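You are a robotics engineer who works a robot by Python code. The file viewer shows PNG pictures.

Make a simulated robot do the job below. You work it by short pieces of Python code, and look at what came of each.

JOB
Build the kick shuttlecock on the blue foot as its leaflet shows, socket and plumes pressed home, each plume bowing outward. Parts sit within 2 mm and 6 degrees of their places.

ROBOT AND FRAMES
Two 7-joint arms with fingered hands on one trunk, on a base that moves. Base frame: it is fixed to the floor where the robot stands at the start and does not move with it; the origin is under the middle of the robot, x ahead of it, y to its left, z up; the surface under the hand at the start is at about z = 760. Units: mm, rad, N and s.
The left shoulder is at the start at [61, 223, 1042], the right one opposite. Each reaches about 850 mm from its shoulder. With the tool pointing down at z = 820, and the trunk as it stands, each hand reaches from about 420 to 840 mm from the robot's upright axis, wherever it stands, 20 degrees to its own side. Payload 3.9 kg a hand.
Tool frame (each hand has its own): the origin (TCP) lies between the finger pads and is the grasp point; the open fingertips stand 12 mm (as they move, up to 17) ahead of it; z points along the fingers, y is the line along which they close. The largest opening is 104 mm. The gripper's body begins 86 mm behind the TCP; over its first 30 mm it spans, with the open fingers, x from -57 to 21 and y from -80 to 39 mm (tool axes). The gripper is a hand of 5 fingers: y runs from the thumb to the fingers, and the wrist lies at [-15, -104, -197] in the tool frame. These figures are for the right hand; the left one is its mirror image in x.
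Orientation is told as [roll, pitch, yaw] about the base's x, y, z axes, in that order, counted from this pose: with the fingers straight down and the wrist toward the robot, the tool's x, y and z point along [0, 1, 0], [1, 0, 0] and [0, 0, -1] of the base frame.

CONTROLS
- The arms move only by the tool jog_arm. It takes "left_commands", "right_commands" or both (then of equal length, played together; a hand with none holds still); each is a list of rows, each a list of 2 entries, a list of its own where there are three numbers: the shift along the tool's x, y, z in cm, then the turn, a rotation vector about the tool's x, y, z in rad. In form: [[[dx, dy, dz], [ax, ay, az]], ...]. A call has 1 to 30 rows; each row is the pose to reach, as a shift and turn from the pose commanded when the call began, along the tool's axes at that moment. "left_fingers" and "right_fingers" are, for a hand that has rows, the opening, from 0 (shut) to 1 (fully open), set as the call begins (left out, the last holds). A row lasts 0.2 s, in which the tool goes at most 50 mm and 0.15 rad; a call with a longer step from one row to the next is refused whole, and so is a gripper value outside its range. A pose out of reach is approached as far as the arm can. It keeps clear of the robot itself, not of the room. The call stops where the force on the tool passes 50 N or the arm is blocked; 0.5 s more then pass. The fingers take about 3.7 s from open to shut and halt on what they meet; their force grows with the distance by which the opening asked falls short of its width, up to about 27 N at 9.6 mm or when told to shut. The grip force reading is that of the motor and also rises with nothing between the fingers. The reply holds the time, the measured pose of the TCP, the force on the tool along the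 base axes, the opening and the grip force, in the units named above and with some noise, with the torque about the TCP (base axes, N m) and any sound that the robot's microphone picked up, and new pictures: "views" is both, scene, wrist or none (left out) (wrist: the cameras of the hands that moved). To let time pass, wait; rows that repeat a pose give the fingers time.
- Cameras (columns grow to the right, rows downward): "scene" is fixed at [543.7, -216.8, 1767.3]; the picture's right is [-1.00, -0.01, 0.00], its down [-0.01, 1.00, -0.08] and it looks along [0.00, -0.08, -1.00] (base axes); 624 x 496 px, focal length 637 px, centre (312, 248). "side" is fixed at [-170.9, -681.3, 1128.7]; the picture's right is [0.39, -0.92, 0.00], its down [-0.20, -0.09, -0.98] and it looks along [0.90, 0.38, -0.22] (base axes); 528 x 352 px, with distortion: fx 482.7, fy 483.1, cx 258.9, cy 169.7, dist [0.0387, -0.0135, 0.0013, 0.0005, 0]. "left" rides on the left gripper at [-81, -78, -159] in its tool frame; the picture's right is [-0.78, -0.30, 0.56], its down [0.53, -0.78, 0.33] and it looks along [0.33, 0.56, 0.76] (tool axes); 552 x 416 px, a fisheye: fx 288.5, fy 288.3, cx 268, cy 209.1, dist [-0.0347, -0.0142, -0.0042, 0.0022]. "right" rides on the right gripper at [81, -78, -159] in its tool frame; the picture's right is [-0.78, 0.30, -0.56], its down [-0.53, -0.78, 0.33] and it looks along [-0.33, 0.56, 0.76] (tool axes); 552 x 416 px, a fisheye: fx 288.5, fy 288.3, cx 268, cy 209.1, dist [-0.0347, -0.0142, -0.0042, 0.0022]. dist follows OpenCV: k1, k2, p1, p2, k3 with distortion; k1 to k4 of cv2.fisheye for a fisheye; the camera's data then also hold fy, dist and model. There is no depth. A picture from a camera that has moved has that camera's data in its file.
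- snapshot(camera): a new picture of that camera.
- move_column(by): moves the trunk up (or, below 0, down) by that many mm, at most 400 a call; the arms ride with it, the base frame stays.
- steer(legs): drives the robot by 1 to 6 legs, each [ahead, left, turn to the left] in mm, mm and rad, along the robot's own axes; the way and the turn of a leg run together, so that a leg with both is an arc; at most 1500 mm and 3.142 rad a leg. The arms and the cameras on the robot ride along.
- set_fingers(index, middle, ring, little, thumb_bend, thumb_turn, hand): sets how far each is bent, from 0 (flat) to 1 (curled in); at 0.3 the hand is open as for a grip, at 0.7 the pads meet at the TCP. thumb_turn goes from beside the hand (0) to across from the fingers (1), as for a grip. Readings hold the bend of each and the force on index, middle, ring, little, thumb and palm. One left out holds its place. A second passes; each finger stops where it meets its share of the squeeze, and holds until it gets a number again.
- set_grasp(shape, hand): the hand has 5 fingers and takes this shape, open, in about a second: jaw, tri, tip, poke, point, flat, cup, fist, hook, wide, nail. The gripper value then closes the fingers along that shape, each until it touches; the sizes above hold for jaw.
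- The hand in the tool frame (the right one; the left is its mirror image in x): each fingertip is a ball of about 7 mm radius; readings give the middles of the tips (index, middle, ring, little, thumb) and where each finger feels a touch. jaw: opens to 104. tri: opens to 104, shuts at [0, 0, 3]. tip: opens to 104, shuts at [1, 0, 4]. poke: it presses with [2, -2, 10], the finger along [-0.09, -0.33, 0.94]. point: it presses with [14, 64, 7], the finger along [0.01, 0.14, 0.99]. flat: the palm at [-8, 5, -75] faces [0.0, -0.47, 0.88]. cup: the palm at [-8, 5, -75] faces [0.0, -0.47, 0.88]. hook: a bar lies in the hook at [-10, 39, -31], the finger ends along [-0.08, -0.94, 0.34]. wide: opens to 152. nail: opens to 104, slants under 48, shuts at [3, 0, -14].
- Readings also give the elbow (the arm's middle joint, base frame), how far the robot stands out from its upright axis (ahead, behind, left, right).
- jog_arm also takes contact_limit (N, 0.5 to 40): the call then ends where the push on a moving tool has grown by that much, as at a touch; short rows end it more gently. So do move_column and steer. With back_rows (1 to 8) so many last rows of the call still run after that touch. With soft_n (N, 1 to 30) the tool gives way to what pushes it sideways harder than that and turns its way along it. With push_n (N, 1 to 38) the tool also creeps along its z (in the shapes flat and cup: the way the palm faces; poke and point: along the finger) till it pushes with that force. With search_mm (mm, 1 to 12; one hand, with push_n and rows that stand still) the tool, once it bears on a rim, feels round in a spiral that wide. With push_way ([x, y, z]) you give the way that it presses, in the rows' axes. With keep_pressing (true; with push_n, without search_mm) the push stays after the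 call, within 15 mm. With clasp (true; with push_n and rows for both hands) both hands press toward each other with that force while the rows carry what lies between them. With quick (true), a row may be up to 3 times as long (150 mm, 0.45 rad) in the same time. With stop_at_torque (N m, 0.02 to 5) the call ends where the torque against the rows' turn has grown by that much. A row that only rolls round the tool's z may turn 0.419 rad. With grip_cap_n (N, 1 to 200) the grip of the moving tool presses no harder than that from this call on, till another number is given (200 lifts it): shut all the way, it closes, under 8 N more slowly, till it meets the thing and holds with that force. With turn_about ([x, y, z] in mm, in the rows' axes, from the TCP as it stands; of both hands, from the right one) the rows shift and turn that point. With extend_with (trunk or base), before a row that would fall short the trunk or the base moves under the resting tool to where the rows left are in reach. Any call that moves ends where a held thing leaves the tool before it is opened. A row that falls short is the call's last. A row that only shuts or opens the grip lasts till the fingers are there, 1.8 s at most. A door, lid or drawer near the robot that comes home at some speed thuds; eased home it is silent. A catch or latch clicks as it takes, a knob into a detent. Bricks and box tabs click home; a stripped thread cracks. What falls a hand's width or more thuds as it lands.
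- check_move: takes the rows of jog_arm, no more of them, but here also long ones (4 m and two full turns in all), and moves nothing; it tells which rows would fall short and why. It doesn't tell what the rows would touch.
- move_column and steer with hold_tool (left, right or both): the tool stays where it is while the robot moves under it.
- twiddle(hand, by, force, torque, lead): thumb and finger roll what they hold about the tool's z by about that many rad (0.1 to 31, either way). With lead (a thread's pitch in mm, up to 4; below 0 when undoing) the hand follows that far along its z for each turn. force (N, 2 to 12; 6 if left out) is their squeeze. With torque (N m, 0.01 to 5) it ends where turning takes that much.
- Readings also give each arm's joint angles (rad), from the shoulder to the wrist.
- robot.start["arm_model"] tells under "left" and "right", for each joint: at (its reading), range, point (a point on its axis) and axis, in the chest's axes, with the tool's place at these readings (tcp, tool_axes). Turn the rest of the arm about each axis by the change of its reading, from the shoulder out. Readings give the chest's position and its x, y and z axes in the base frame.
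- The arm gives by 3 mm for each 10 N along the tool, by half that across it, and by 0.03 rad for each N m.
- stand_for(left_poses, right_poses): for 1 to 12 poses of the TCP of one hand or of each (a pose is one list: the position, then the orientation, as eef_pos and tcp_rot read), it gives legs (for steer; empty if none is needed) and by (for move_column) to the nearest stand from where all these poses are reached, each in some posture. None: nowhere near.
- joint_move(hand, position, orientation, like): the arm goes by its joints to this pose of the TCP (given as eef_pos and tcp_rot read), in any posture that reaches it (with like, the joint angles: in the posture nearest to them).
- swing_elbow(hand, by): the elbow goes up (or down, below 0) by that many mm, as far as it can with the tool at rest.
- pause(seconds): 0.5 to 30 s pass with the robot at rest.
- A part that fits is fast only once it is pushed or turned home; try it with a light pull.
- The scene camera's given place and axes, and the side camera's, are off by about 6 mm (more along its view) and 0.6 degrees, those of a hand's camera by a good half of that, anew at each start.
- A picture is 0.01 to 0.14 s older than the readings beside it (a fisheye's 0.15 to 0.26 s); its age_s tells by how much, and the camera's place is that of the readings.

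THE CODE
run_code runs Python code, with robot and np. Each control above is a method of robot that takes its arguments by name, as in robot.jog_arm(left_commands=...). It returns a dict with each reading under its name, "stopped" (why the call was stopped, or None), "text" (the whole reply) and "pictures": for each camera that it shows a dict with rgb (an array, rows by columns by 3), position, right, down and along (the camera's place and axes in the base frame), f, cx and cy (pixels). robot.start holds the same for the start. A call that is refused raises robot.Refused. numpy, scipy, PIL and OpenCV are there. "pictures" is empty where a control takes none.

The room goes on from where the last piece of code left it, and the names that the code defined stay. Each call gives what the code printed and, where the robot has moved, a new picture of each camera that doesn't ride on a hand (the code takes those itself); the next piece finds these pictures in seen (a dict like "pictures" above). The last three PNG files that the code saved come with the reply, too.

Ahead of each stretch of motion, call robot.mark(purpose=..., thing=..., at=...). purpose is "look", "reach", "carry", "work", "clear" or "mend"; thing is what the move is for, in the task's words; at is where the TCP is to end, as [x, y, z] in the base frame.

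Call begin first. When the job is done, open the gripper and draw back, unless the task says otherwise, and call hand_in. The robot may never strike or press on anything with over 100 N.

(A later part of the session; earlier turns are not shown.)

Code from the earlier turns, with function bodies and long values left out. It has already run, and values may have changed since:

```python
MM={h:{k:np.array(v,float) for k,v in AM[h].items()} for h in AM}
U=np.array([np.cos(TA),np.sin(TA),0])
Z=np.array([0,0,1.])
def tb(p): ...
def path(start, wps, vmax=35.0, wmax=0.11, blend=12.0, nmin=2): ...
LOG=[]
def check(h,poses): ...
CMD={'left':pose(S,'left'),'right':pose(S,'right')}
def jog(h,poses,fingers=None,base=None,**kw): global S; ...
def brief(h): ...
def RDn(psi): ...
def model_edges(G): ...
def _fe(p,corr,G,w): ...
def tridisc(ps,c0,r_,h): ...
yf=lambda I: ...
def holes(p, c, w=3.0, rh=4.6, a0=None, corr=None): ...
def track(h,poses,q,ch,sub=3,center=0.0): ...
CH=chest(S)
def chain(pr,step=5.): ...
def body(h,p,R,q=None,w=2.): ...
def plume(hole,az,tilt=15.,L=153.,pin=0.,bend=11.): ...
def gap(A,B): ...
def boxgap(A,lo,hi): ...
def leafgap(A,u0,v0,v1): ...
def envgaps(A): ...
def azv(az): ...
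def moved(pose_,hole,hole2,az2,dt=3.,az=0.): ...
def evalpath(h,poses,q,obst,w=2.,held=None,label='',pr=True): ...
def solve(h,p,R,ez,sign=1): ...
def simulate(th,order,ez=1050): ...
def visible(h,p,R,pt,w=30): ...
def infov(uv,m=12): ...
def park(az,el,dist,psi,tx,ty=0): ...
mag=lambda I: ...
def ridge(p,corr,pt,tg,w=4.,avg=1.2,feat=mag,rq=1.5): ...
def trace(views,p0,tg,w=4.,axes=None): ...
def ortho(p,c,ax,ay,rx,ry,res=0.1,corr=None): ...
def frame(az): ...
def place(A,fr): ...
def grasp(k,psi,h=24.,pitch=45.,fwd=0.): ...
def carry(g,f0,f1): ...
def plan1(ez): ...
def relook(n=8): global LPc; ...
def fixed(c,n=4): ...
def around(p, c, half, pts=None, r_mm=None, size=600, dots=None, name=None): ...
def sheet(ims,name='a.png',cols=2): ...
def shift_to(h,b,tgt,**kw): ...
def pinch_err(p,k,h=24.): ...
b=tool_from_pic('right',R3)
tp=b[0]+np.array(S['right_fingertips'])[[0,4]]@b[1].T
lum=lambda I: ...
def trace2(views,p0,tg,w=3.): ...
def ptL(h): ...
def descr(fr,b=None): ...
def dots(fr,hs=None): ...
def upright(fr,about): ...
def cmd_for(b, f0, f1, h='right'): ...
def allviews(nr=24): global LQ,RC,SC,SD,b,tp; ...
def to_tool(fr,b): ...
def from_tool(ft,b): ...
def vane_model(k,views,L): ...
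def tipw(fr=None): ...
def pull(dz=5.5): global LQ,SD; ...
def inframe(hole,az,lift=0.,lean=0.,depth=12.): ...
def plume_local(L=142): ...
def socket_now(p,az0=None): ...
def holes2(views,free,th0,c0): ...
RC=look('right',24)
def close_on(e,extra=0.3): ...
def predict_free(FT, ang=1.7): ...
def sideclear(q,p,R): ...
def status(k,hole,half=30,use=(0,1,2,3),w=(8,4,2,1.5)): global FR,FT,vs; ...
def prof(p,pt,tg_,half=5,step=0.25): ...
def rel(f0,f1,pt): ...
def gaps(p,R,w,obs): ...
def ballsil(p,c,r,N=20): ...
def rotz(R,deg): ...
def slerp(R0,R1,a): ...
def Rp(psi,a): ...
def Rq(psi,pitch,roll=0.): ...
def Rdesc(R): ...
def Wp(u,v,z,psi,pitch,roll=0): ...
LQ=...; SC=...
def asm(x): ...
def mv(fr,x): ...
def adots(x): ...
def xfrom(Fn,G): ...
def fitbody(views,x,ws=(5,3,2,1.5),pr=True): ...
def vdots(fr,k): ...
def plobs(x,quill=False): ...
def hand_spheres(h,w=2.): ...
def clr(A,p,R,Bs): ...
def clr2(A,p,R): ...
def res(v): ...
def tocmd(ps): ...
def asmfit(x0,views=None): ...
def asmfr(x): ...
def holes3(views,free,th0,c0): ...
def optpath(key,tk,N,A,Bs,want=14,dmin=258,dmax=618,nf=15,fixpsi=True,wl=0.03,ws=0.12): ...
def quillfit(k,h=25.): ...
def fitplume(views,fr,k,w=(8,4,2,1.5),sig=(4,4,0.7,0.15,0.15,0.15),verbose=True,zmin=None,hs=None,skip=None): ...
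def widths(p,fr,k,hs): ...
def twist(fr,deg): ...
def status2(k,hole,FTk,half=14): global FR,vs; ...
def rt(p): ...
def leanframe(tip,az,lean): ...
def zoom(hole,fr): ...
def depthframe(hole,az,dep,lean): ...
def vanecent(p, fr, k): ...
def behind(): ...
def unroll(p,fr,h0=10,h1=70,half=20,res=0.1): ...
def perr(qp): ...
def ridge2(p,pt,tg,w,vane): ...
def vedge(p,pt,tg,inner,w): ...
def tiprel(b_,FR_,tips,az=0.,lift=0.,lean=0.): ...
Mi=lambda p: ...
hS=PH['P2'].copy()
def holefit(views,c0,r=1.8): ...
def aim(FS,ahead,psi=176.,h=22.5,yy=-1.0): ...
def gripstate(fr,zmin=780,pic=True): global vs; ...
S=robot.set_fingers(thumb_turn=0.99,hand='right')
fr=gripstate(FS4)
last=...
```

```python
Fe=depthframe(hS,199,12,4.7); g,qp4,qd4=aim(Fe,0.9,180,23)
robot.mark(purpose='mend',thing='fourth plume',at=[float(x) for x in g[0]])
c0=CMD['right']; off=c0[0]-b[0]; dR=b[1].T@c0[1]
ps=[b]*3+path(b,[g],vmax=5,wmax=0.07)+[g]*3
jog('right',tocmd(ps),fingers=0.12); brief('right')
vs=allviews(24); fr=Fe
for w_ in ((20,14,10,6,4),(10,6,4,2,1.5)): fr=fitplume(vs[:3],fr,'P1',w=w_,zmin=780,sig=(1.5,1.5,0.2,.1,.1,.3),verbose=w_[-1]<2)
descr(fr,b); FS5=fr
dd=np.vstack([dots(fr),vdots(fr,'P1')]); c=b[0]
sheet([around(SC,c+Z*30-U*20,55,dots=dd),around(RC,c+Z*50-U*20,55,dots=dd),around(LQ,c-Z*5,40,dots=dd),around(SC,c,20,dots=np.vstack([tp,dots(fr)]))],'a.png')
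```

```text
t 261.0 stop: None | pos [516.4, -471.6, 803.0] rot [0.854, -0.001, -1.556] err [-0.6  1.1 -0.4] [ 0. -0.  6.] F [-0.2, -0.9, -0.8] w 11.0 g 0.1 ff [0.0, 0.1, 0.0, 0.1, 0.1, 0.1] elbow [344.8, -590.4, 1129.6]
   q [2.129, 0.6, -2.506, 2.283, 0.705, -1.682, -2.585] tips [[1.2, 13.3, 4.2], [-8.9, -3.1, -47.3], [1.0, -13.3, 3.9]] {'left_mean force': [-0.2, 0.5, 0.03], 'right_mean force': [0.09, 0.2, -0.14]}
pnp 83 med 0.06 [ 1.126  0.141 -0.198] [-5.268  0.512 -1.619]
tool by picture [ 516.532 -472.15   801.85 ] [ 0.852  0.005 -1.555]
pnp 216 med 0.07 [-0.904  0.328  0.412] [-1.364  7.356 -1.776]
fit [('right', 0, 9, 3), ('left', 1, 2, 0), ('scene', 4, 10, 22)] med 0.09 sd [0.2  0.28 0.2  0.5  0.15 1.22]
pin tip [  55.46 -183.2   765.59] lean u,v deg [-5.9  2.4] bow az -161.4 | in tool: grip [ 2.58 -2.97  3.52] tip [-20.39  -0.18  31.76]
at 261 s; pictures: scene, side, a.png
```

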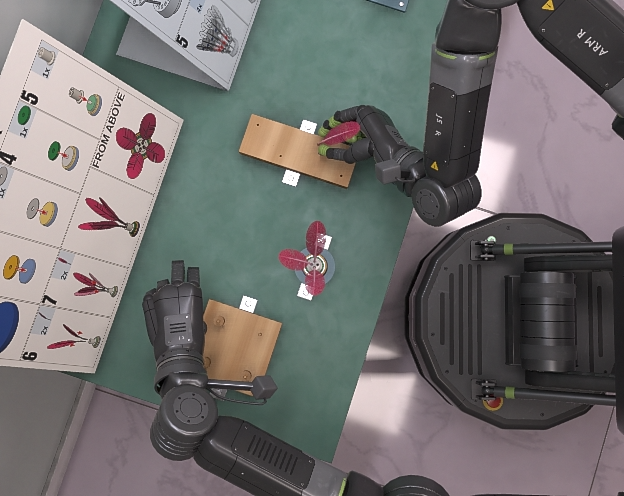

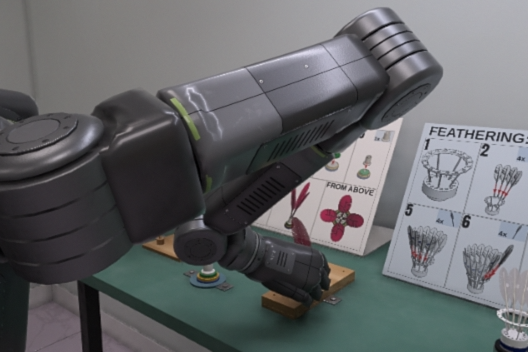

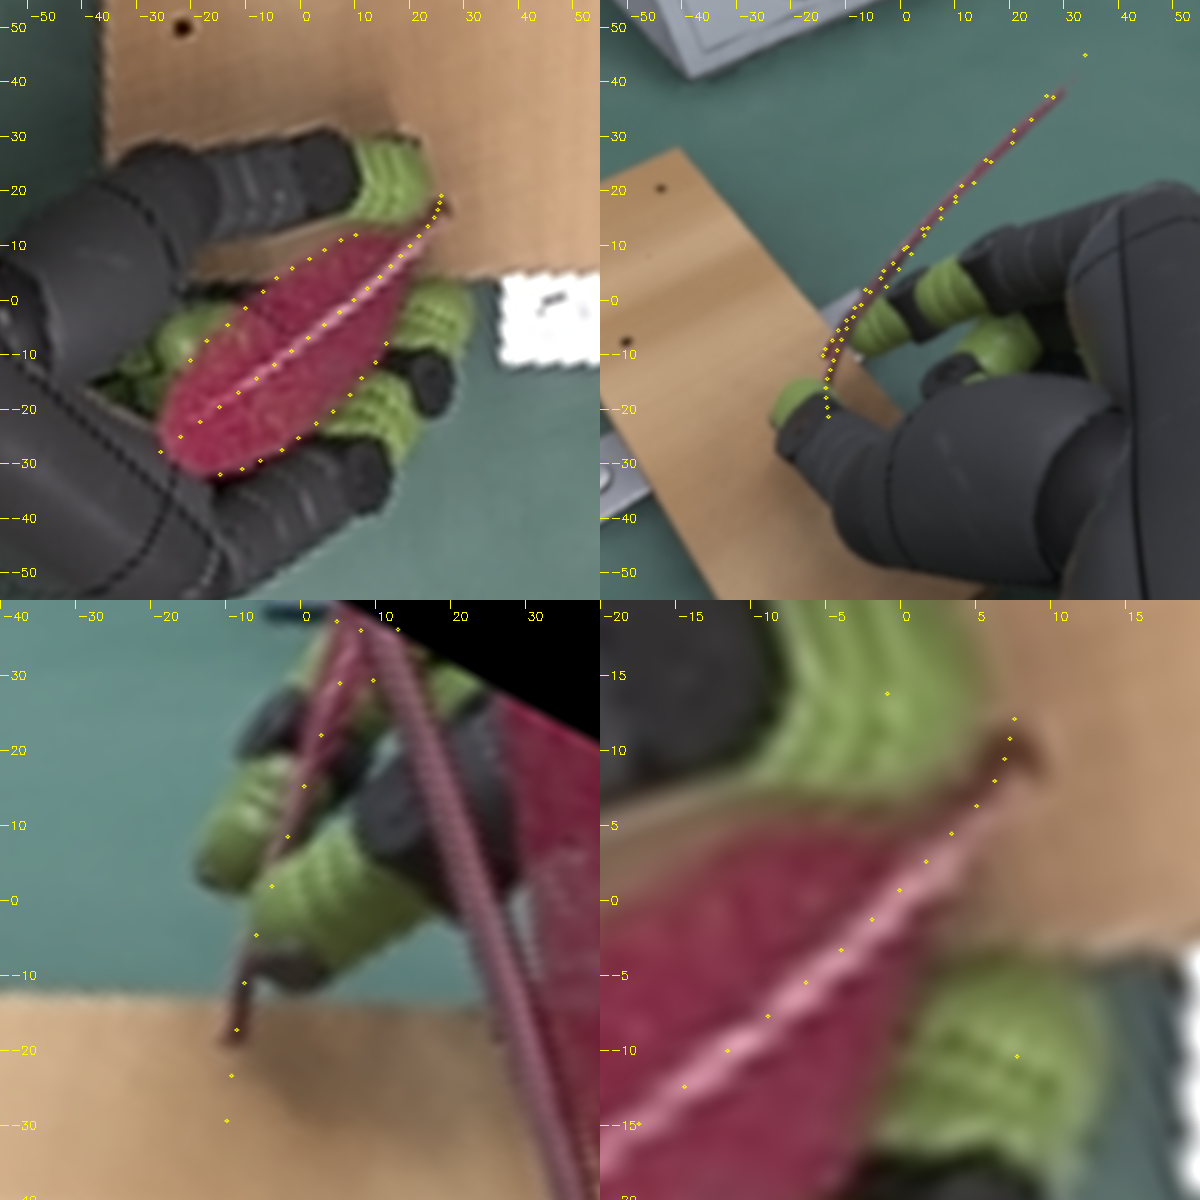

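```python
for views in ([RC,LQ,SC],[RC,SC],[LQ,SC]):
    f_=fitplume(views,FS5,'P1',w=(4,3,2,1.5),zmin=779,sig=(1.5,1.5,0.2,.1,.1,.3)); descr(f_,b)
    for h in (22.5,):
        g,qp4,qd4=aim(f_,0.5,180,h); perr(qp4); print(Rdesc(g[1]),tb(g[0]).round(1),'now',Rdesc(b[1]),tb(b[0]).round(1))
    print(tiprel(b,f_,[[1.2,5.3,4.5],[0.6,-7.5,3.3]])[0])
dd=np.vstack([dots(FS5),[hS]])
sheet([around(SC,hS+Z*10,14,dots=dd),around(RC,b[0],22,dots=np.vstack([dd,tp])),around(LQ,hS+Z*15,25,dots=np.vstack([dd,tp])),around(RC,b[0],22)],'a.png')
```

```text
fit [('right', 0, 11, 1), ('left', 1, 2, 0), ('scene', 4, 10, 22)] med 0.1 sd [0.18 0.26 0.2  0.56 0.15 1.43]
pin tip [  55.56 -182.96  765.57] lean u,v deg [-5.9  2.3] bow az -161.3 | in tool: grip [ 2.63 -3.1   3.63] tip [-20.3   -0.38  31.91]
along -0.39 y -1.19 ahead 1.36 square -4.2
[17.5 40.8 -4. ] [  45.8 -184.5  801.7] now [18.3 41.2  0.3] [  45.6 -186.9  801.9]
[array([ 8.2,  8.3, 22.1]), array([ 9.3, -4.5, 23.5])]
fit [('right', 0, 9, 3), ('scene', 4, 10, 22)] med 0.09 sd [0.23 0.28 0.2  0.53 0.18 1.33]
pin tip [  55.45 -183.18  765.57] lean u,v deg [-5.9  2.3] bow az -161.5 | in tool: grip [ 2.57 -2.97  3.53] tip [-20.41  -0.2   31.78]
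along -0.35 y -1.06 ahead 1.25 square -4.3
[17.3 40.9 -4.1] [  45.8 -184.6  801.7] now [18.3 41.2  0.3] [  45.6 -186.9  801.9]
[array([ 8. ,  8.1, 22.1]), array([ 9.2, -4.6, 23.5])]
fit [('left', 1, 2, 0), ('scene', 4, 10, 22)] med 0.06 sd [0.36 0.4  0.2  0.78 0.54 1.74]
pin tip [  55.49 -183.29  765.6 ] lean u,v deg [-6.   2.5] bow az -160.8 | in tool: grip [ 2.55 -2.94  3.49] tip [-20.38  -0.09  31.76]
along -0.33 y -1.02 ahead 1.21 square -4.3
[18.  40.8 -4.3] [  45.7 -184.7  801.7] now [18.3 41.2  0.3] [  45.6 -186.9  801.9]
[array([ 8.1,  8.1, 22.1]), array([ 9.1, -4.7, 23.5])]
at 261 s; pictures: a.png
```

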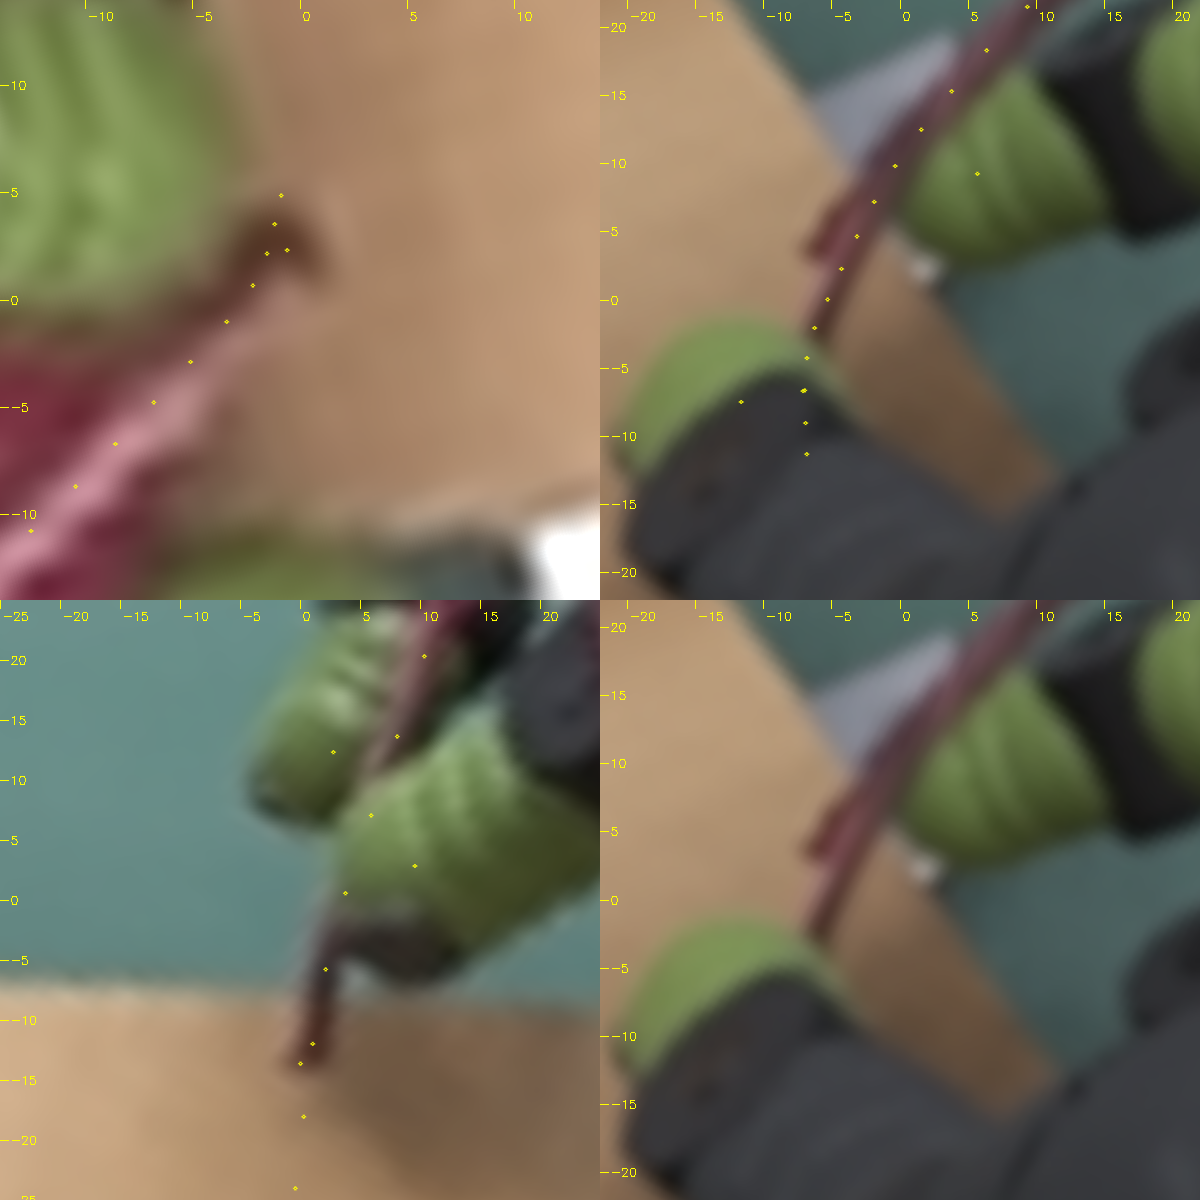

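```python
g,qp4,qd4=aim(FS5,0.5,181,22.5,yy=-2.3)
robot.mark(purpose='mend',thing='fourth plume',at=[float(x) for x in g[0]])
c0=CMD['right']; off=c0[0]-b[0]; dR=b[1].T@c0[1]
ps=path(b,[g],vmax=3,wmax=0.05)+[g]*3
jog('right',tocmd(ps)); brief('right')
vs=allviews(24)
FS5=fitplume(vs[:3],FS5,'P1',w=(6,4,3,2,1.5),zmin=779,sig=(1.5,1.5,0.2,.1,.1,.3)); descr(FS5,b)
g,qp4,qd4=aim(FS5,0.5,180,22.5); perr(qp4); print(Rdesc(g[1]),Rdesc(b[1]))
print(tiprel(b,FS5,[[1.2,5.3,4.5],[0.6,-7.5,3.3]])[0])
dd=np.vstack([dots(FS5),[hS]])
sheet([around(SC,hS+Z*10,14,dots=dd),around(RC,b[0],22,dots=np.vstack([dd,tp])),around(LQ,hS+Z*15,25,dots=np.vstack([dd,tp])),around(SC,b[0],22,dots=tp)],'a.png')
```

```text
t 262.5 stop: None | pos [518.4, -471.1, 803.3] rot [0.856, -0.082, -1.559] err [ 0.5  0.9 -0.1] [ 3.  2. -5.] F [-0.6, 0.0, -0.1] w 11.0 g 0.1 ff [0.1, 0.0, 0.0, 0.1, 0.0, 0.1] elbow [356.8, -576.0, 1126.2]
   q [2.108, 0.541, -2.513, 2.262, 0.723, -1.747, -2.587] tips [[1.2, 13.3, 4.2], [-8.9, -3.1, -47.3], [1.0, -13.3, 3.9]] {'left_mean force': [0.12, 0.02, 0.04], 'right_mean force': [0.07, -0.09, -0.13]}
pnp 59 med 0.08 [1.15  1.381 0.13 ] [-2.402  1.074 -0.495]
tool by picture [ 517.414 -471.152  802.173] [ 0.854 -0.081 -1.555]
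pnp 217 med 0.07 [-0.95   0.265  0.511] [-1.359  7.523 -1.863]
fit [('right', 0, 13, 0), ('left', 1, 2, 0), ('scene', 4, 10, 22)] med 0.06 sd [0.2  0.29 0.2  0.65 0.16 1.61]
pin tip [  55.55 -182.8   765.56] lean u,v deg [-5.9  2.2] bow az -161.2 | in tool: grip [ 1.98 -2.31  3.07] tip [-21.09  -2.7   31.37]
along -0.37 y -0.52 ahead 0.51 square 0.6
[17.6 40.8 -4. ] [18.3 41.1 -4.6]
[array([ 7.3,  7.6, 22.9]), array([ 8.5, -5.2, 23.2])]
at 263 s; pictures: scene, side, a.png
```

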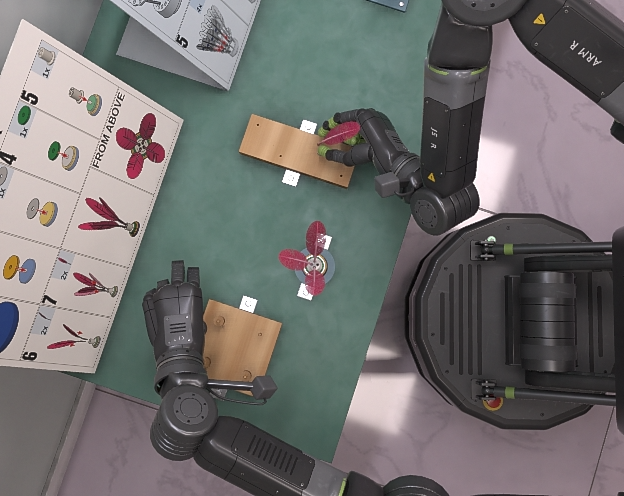

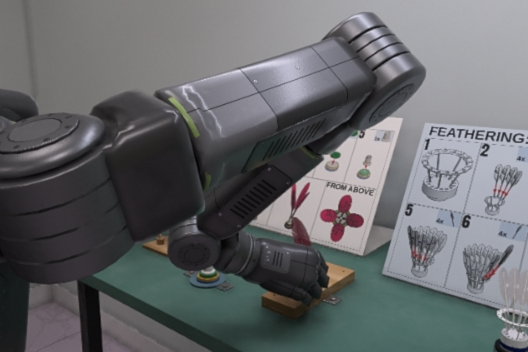

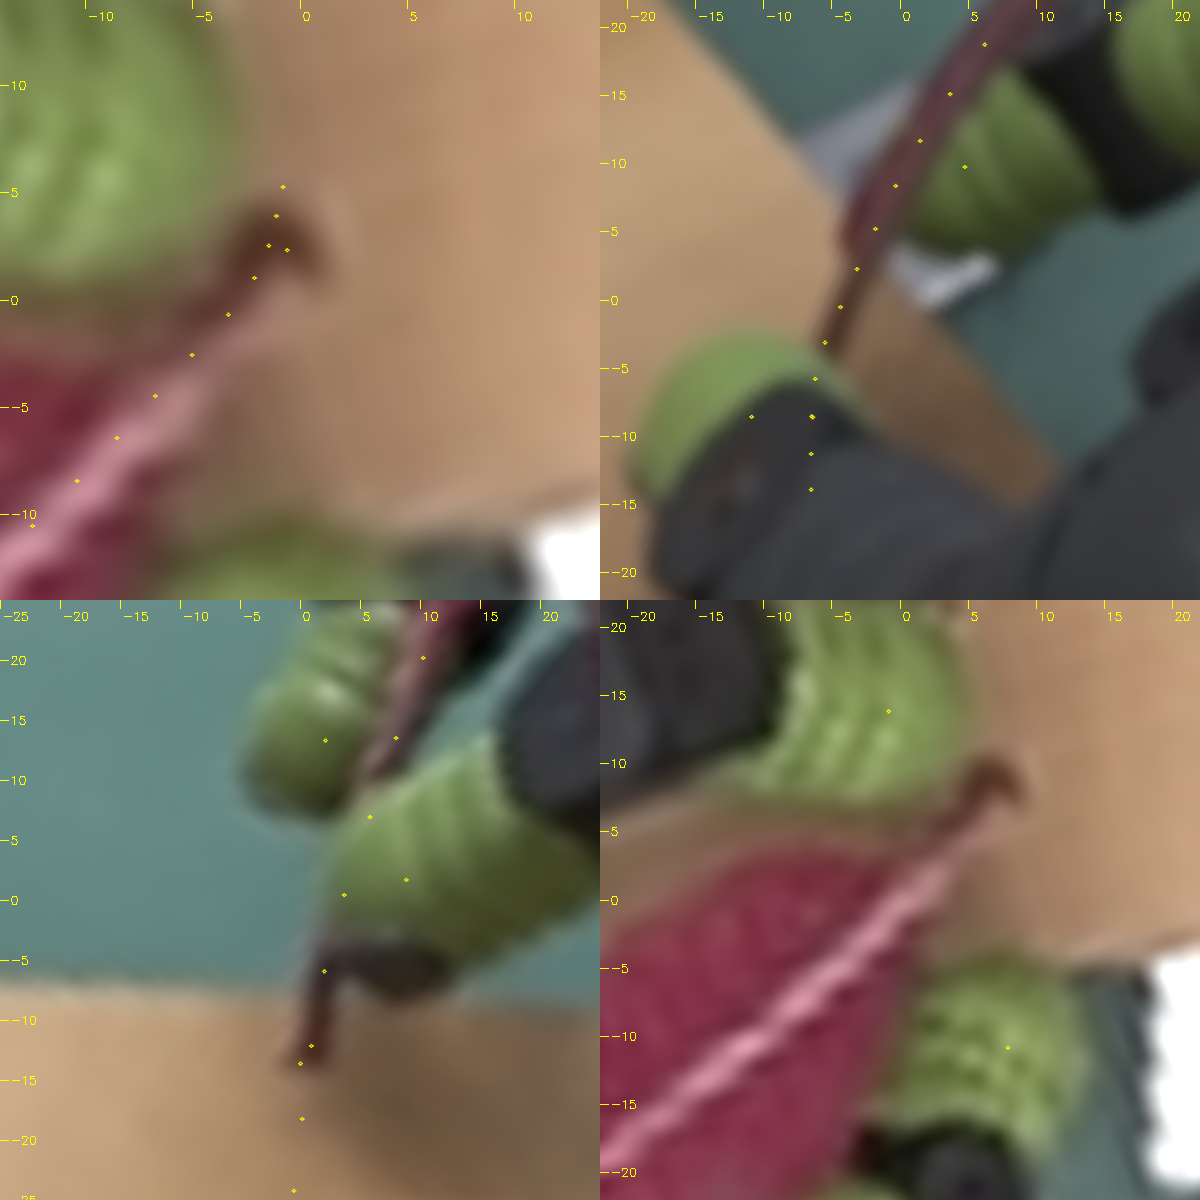

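```python
import linecache
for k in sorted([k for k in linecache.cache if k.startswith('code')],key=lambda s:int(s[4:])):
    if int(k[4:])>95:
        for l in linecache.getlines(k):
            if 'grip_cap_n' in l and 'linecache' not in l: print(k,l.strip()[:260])
```

```text
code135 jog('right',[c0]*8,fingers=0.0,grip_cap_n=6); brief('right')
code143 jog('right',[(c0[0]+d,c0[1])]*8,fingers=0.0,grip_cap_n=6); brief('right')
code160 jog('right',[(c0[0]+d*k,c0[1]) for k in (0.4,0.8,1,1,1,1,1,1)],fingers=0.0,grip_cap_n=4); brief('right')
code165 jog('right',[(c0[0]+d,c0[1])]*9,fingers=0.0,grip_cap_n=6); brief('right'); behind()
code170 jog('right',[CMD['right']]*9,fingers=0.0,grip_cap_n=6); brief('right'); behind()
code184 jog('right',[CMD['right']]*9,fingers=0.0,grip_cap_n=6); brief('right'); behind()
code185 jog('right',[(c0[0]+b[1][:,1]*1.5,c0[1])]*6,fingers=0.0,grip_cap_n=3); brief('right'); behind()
at 263 s; pictures: none, as the robot has not moved
```

```python
jog('right',[CMD['right']]*8,fingers=0.0,grip_cap_n=4); brief('right'); print(S['right_touch'])
fr=gripstate(FS5)
```

```text
t 264.5 stop: None | pos [518.2, -471.1, 803.4] rot [0.856, -0.082, -1.559] err [ 0.3  0.9 -0. ] [ 3.  2. -5.] F [-1.1, -0.2, -0.9] w 0.0 g 3.1 ff [0.0, 0.0, 0.1, 0.1, 0.1, 0.0] elbow [356.8, -576.0, 1126.2]
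   q [2.108, 0.541, -2.513, 2.262, 0.723, -1.747, -2.587] tips [[2.0, 4.1, 3.9], [-9.1, -2.4, -52.1], [-1.2, -3.9, 4.0]] {'left_mean force': [0.14, -0.13, 0.15], 'right_mean force': [-0.69, -0.37, 0.16]}
Traceback (most recent call last):
  File "code196", line 1, in <module>
    jog('right',[CMD['right']]*8,fingers=0.0,grip_cap_n=4); brief('right'); print(S['right_touch'])
                                                                                  ~^^^^^^^^^^^^^^^
KeyError: 'right_touch'
at 265 s; pictures: scene, side
```

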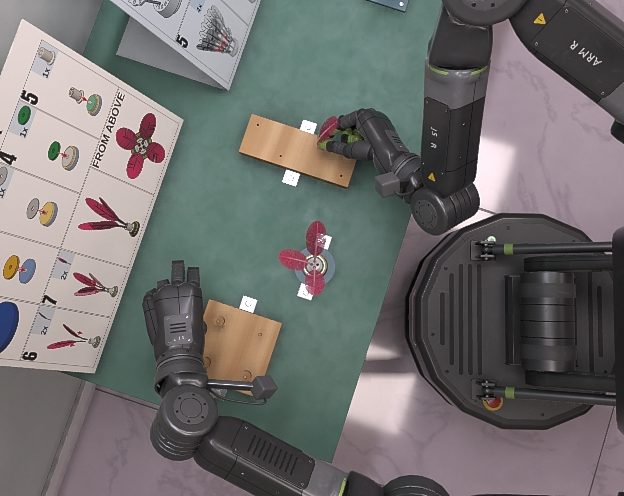

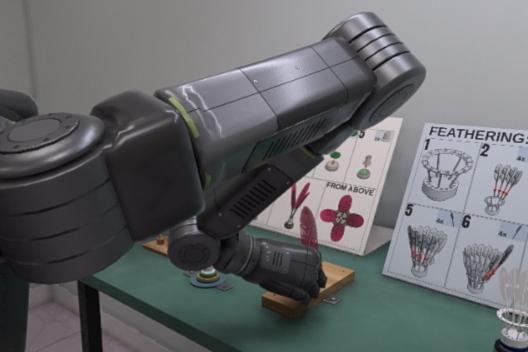

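```python
jog('right',[CMD['right']]*5,fingers=0.12); brief('right')
vs=allviews(24); best=None
fr=FS5
for w_ in ((30,20,14,10,6,4),(14,10,6,4,2,1.5)): fr=fitplume(vs[:3],fr,'P1',w=w_,zmin=780,sig=(2.5,2.5,0.2,.1,.1,.3),verbose=w_[-1]<2)
descr(fr,b); FS6=fr
dd=np.vstack([dots(fr),vdots(fr,'P1')]); c=b[0]
sheet([around(SC,c+Z*30-U*20,55,dots=dd),around(RC,c+Z*50-U*20,55,dots=dd),around(LQ,c-Z*5,40,dots=dd),around(SC,c,20,dots=np.vstack([tp,dots(fr)]))],'a.png')
```

```text
t 266.3 stop: None | pos [518.4, -471.1, 803.3] rot [0.856, -0.082, -1.559] err [ 0.5  0.9 -0.1] [ 3.  2. -5.] F [0.2, -1.6, 0.2] w 12.4 g 0.0 ff [0.0, 0.0, 0.0, 0.0, 0.0, 0.0] elbow [356.8, -576.0, 1126.2]
   q [2.108, 0.541, -2.513, 2.262, 0.723, -1.747, -2.587] tips [[1.2, 13.0, 3.7], [-9.3, -3.5, -47.1], [0.1, -14.0, 3.0]] {'left_mean force': [-0.04, -0.28, 0.12], 'right_mean force': [-0.27, 0.03, 0.01]}
pnp 58 med 0.08 [1.318 1.787 0.341] [-1.468  0.431  0.25 ]
tool by picture [ 517.352 -471.223  801.929] [ 0.855 -0.081 -1.555]
pnp 217 med 0.08 [-0.824  0.265  0.44 ] [-1.36   7.22  -1.674]
fit [('right', 0, 14, 0), ('left', 1, 2, 0), ('scene', 4, 10, 22)] med 0.1 sd [0.14 0.28 0.2  0.65 0.14 1.56]
pin tip [  54.89 -183.3   765.76] lean u,v deg [-6.2 -0.5] bow az -156.7 | in tool: grip [ 1.22 -0.21  1.86] tip [-21.28  -2.48  30.53]
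at 266 s; pictures: scene, side, a.png
```

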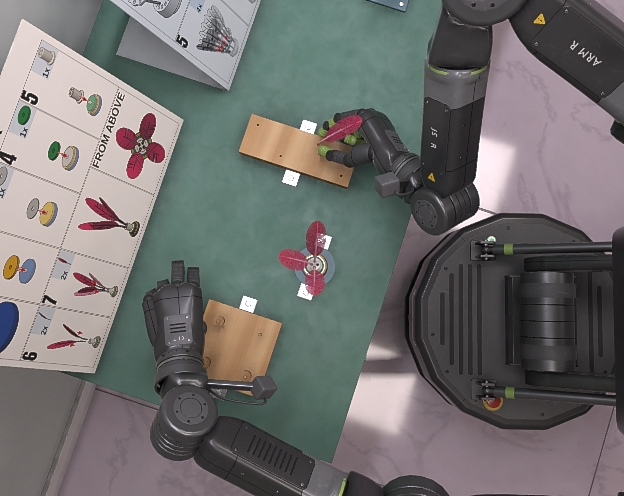

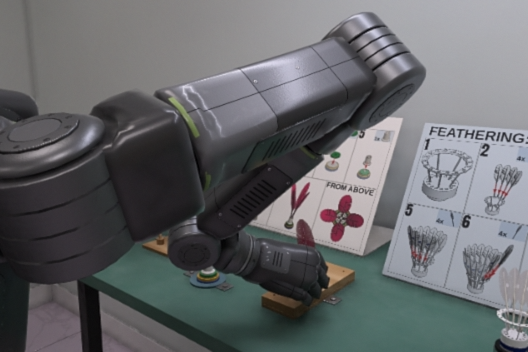

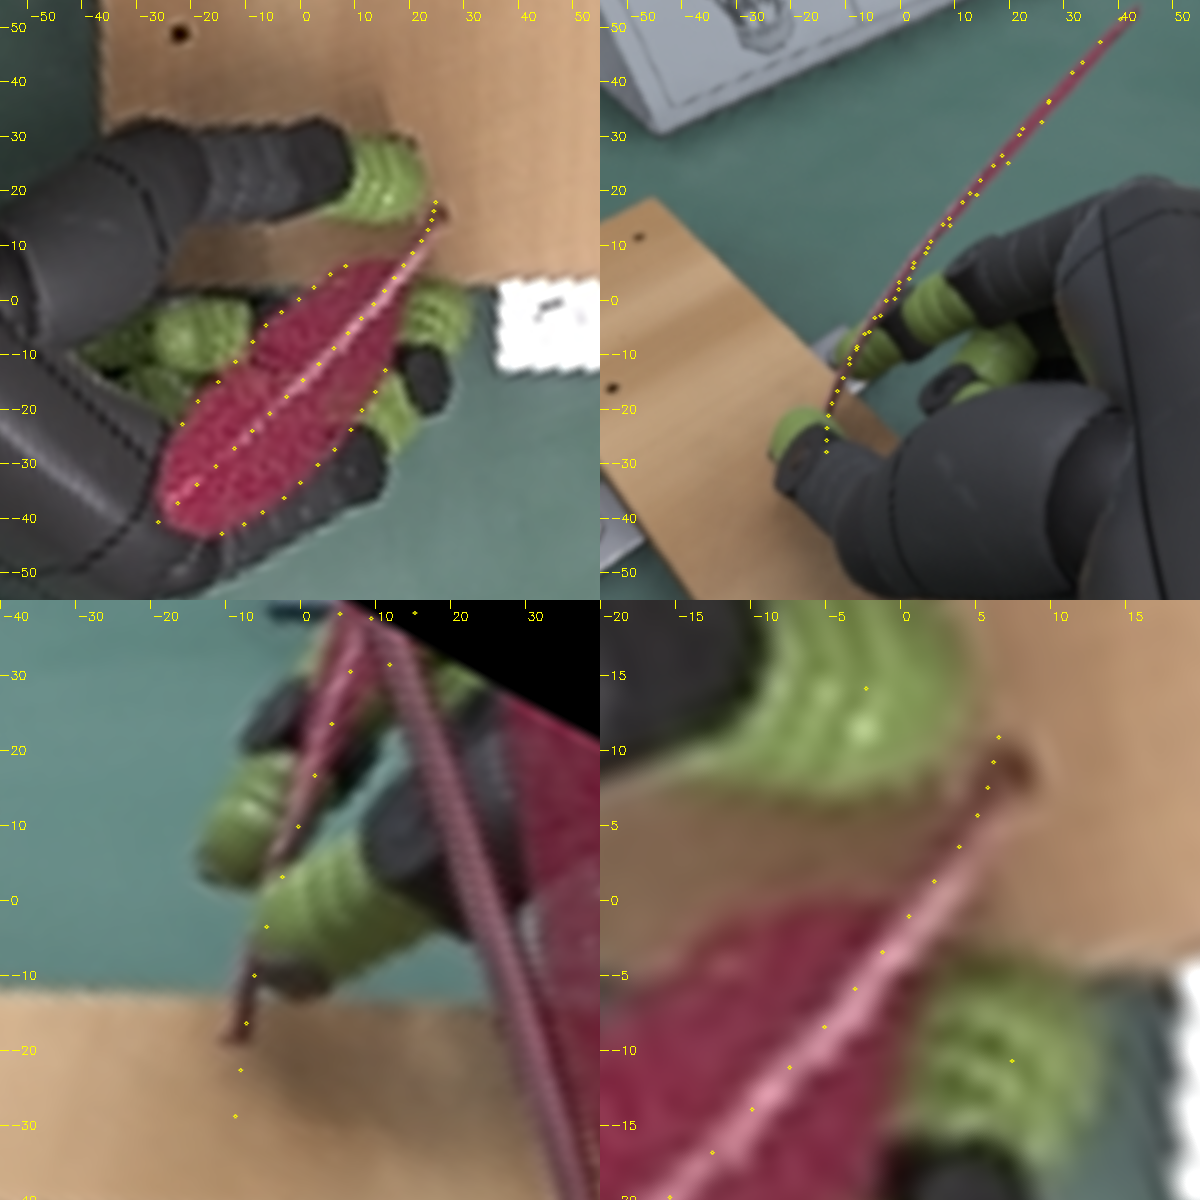

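```python
FS6=fitplume(vs[:3],FS6,'P1',w=(4,3,2,1.5),zmin=779,sig=(1.5,1.5,0.2,.1,.1,.3)); descr(FS6,b)
c0=CMD['right']; off=c0[0]-b[0]; dR=b[1].T@c0[1]
for psi in (178,180,183):
    g,qp4,qd4=aim(FS6,-0.9,psi,23.5,yy=-0.8); print(Rdesc(g[1]),tb(g[0]).round(1),tiprel(g,FS6,[[1.9,5.1,3.8],[0.6,-8.5,2.6]])[0])
    ps=path(b,[g],vmax=3,wmax=0.05); check('right',tocmd(ps)); print(np.round(track('right',tocmd(ps),S['right_joint angles'],CH,center=0.01)[-1][0],2))
perr(qp4)
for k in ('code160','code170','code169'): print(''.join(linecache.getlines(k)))
```

```text
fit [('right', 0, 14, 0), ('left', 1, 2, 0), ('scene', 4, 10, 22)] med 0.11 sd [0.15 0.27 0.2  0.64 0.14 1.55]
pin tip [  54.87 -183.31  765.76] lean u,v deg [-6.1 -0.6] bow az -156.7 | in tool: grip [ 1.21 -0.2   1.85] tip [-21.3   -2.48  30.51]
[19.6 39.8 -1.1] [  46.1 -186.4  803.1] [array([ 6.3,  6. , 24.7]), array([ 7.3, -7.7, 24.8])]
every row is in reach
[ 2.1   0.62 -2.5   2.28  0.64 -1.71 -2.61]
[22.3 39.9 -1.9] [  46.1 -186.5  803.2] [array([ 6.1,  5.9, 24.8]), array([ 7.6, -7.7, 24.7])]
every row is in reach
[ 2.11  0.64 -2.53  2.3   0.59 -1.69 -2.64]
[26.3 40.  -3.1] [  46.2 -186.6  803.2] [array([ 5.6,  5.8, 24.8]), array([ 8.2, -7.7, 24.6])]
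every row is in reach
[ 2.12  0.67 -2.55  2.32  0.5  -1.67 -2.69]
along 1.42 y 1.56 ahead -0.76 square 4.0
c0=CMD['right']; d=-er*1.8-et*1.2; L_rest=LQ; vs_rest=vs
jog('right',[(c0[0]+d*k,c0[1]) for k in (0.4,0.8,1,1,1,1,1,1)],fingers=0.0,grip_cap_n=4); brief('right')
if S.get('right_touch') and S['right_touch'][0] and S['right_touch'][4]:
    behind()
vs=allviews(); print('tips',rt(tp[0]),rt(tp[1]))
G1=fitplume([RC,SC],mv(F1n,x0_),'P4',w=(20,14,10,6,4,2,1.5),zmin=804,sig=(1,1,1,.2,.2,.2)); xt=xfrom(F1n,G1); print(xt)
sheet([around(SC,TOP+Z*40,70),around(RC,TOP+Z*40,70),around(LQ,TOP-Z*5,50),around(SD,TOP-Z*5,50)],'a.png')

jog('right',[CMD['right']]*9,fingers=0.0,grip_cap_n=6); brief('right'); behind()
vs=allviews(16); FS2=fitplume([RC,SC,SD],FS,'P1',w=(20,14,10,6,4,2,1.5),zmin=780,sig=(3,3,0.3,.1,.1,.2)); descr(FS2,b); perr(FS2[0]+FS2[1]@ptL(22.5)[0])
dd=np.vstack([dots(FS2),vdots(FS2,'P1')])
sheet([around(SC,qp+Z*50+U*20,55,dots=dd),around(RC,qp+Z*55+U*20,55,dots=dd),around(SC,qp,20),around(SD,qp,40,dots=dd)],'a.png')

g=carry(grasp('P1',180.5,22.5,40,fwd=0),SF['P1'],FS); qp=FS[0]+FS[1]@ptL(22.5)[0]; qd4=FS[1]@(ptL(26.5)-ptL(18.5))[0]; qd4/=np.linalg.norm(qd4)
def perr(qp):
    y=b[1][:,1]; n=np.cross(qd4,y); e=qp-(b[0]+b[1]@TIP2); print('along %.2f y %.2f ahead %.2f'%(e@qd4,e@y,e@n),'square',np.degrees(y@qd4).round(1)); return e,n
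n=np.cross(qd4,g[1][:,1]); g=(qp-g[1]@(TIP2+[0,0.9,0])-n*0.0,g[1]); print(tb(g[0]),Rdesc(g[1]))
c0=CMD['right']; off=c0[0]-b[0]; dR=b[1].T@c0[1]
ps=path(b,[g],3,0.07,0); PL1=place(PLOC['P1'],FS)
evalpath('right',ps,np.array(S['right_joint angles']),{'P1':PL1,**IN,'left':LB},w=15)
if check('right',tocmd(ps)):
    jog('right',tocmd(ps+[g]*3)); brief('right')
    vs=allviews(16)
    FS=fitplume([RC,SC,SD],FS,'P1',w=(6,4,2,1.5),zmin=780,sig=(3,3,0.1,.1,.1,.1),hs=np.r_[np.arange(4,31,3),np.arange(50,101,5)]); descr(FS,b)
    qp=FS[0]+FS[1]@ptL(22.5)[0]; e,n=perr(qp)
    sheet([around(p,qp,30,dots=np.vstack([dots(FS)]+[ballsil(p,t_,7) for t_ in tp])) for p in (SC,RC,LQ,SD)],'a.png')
at 266 s; pictures: scene, side
```

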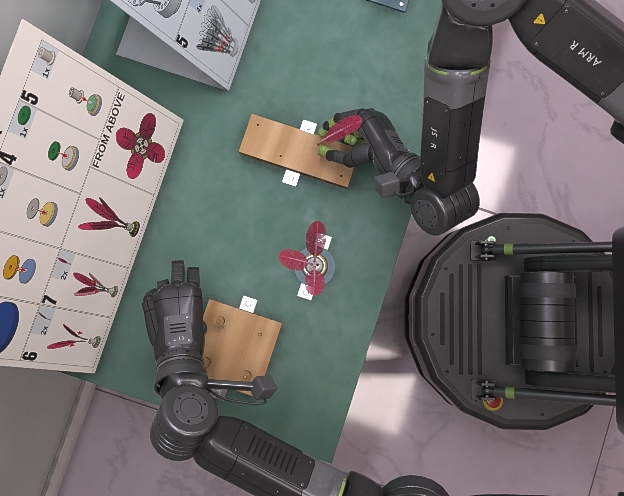

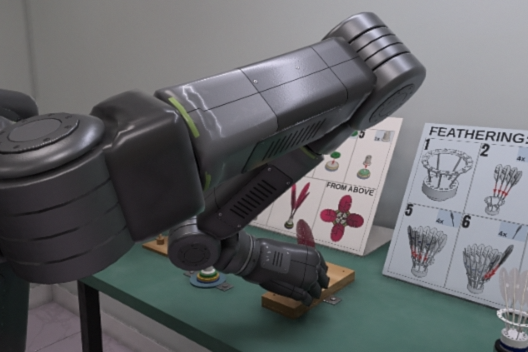

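```python
g,qp4,qd4=aim(FS6,-0.6,180.5,23.3,yy=-1.0)
robot.mark(purpose='mend',thing='fourth plume',at=[float(x) for x in g[0]])
ps=path(b,[g],vmax=3,wmax=0.05)+[g]*3
jog('right',tocmd(ps)); brief('right')
vs=allviews(24)
FS6=fitplume(vs[:3],FS6,'P1',w=(6,4,3,2,1.5),zmin=779,sig=(1.5,1.5,0.2,.1,.1,.3)); descr(FS6,b)
g,qp4,qd4=aim(FS6,-0.6,180,23.3); perr(qp4); print(Rdesc(g[1]),Rdesc(b[1]))
print(tiprel(b,FS6,[[1.9,5.1,3.8],[0.6,-8.5,2.6]])[0])
dd=np.vstack([dots(FS6),[hS]])
sheet([around(SC,hS+Z*10,14,dots=dd),around(RC,b[0],22,dots=np.vstack([dd,tp])),around(LQ,hS+Z*15,25,dots=np.vstack([dd,tp])),around(SC,b[0],22,dots=tp)],'a.png')
```

```text
t 267.8 stop: None | pos [517.2, -473.5, 804.3] rot [0.876, -0.039, -1.471] err [-0.3 -0.5 -0.1] [2. 1. 2.] F [0.1, -0.2, 0.2] w 12.4 g 0.0 ff [0.0, 0.0, 0.0, 0.1, 0.0, 0.0] elbow [341.2, -591.2, 1133.4]
   q [2.147, 0.602, -2.571, 2.311, 0.599, -1.67, -2.602] tips [[1.2, 13.0, 3.7], [-9.3, -3.5, -47.1], [0.1, -14.0, 3.0]] {'left_mean force': [-0.48, 0.43, 0.09], 'right_mean force': [-0.01, 0.22, 0.34]}
pnp 84 med 0.08 [ 0.159  0.608 -0.192] [-4.314 -0.041 -2.687]
tool by picture [ 517.292 -473.076  803.084] [ 0.871 -0.037 -1.469]
pnp 217 med 0.07 [-0.803  0.284  0.446] [-1.348  7.24  -1.855]
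fit [('right', 0, 14, 0), ('left', 1, 2, 0), ('scene', 4, 10, 22)] med 0.06 sd [0.16 0.22 0.2  0.61 0.13 1.5 ]
pin tip [  55.18 -183.17  765.76] lean u,v deg [-6.1 -0.4] bow az -156.5 | in tool: grip [ 0.77 -1.96  3.07] tip [-22.35  -2.01  31.33]
along -0.18 y -0.16 ahead -0.50 square 0.1
[22.5 40.  -2.1] [23.2 40.1 -2.1]
[array([ 6.4,  7.1, 24.7]), array([ 8.1, -6.5, 24.6])]
at 268 s; pictures: scene, side, a.png
```

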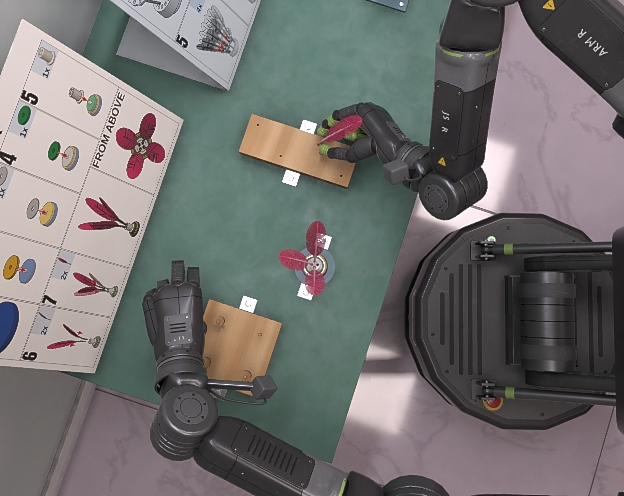

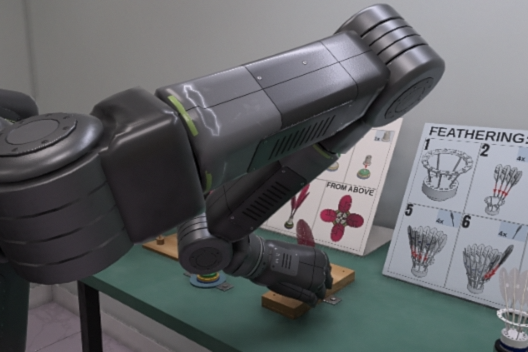

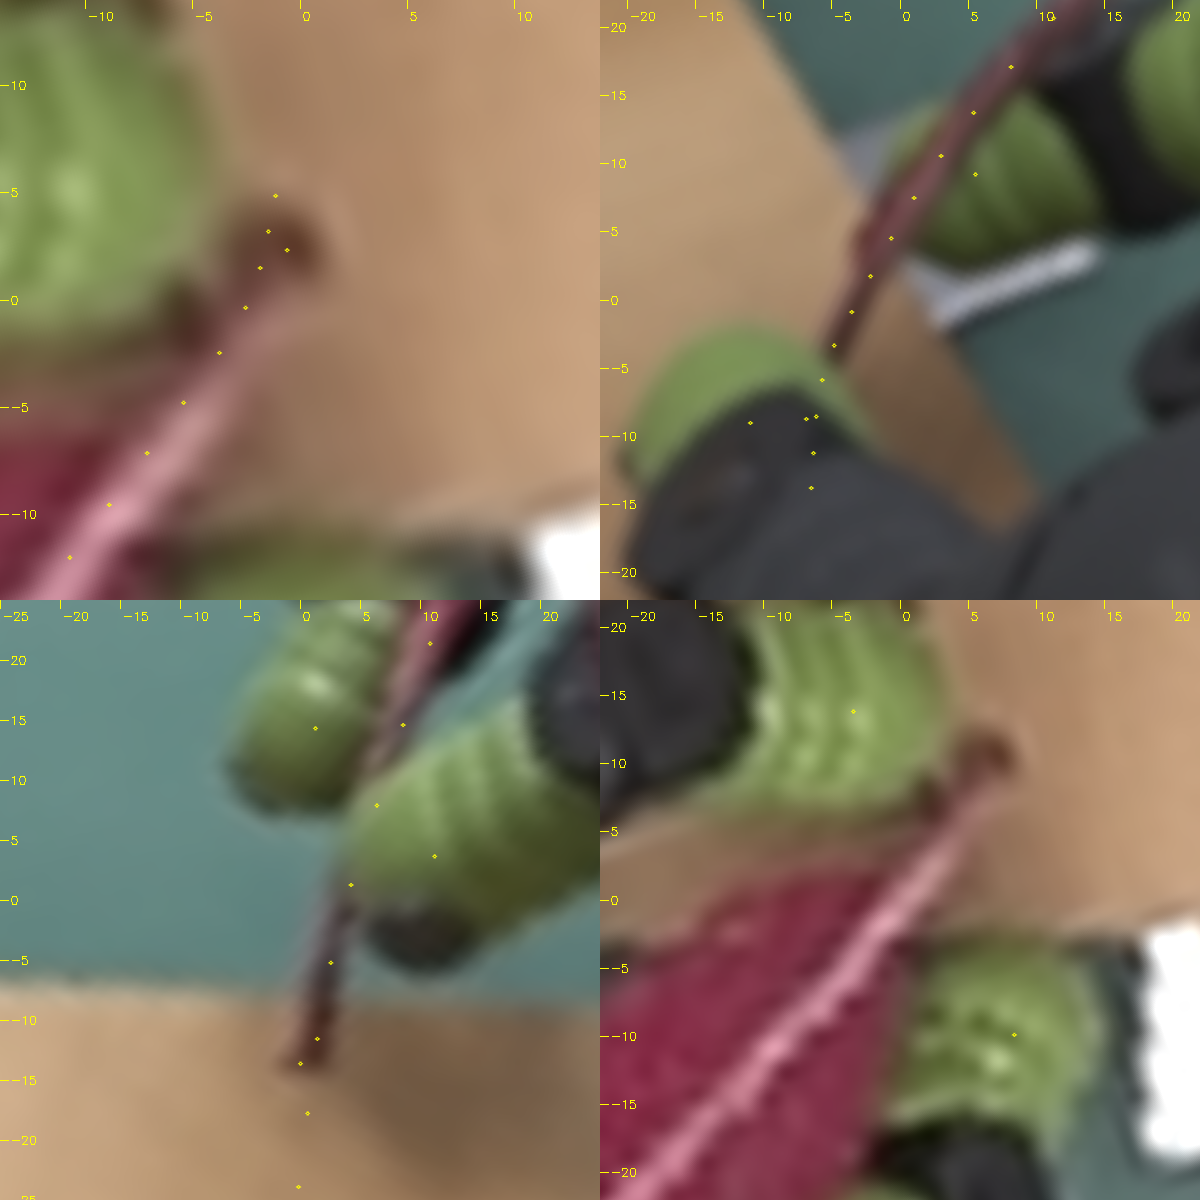

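```python
jog('right',[CMD['right']]*8,fingers=0.0,grip_cap_n=4); brief('right'); print(S.get('right_touch'))
fr=gripstate(FS6)
```

```text
t 270.2 stop: None | pos [517.3, -473.5, 804.2] rot [0.876, -0.039, -1.471] err [-0.2 -0.5 -0.2] [2. 1. 2.] F [-0.1, -0.9, 0.6] w 0.0 g 4.5 ff [4.2, 0.0, 0.0, 0.0, 3.8, 0.2] elbow [341.2, -591.2, 1133.4]
   q [2.145, 0.602, -2.571, 2.311, 0.599, -1.67, -2.602] tips [[1.8, 5.2, 4.4], [-8.4, -2.5, -54.7], [0.4, -9.1, 3.4]] {'left_mean force': [-0.11, 0.02, -0.08], 'right_mean force': [0.38, -0.05, -0.03], 'right_touch': [[0.7, -0.2, 2.9], None, None, None, [0.5, -2.9, 3.5]]}
[[0.7, -0.2, 2.9], None, None, None, [0.5, -2.9, 3.5]]
pnp 80 med 0.08 [0.377 0.716 0.012] [-4.711 -0.594 -1.45 ]
tool by picture [ 517.368 -473.112  802.828] [ 0.872 -0.037 -1.47 ]
pnp 215 med 0.07 [-0.938  0.285  0.512] [-1.395  7.4   -1.881]
fit [('right', 0, 4, 20), ('left', 1, 2, 0), ('scene', 0, 11, 22)] med 0.09 sd [0.16 0.31 0.2  0.28 0.1  0.35]
pin tip [  55.64 -182.88  765.71] lean u,v deg [-6.1  0.7] bow az -163.7 | in tool: grip [ 1.46 -3.08  3.5 ] tip [-21.92  -2.11  31.54]
tips seated [array([ 5.8,  8.1, 23.9]), array([ 9.2, -5.9, 23.8])] hand [21.7 45.4  0.9]
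at 270 s; pictures: scene, side, a.png
```

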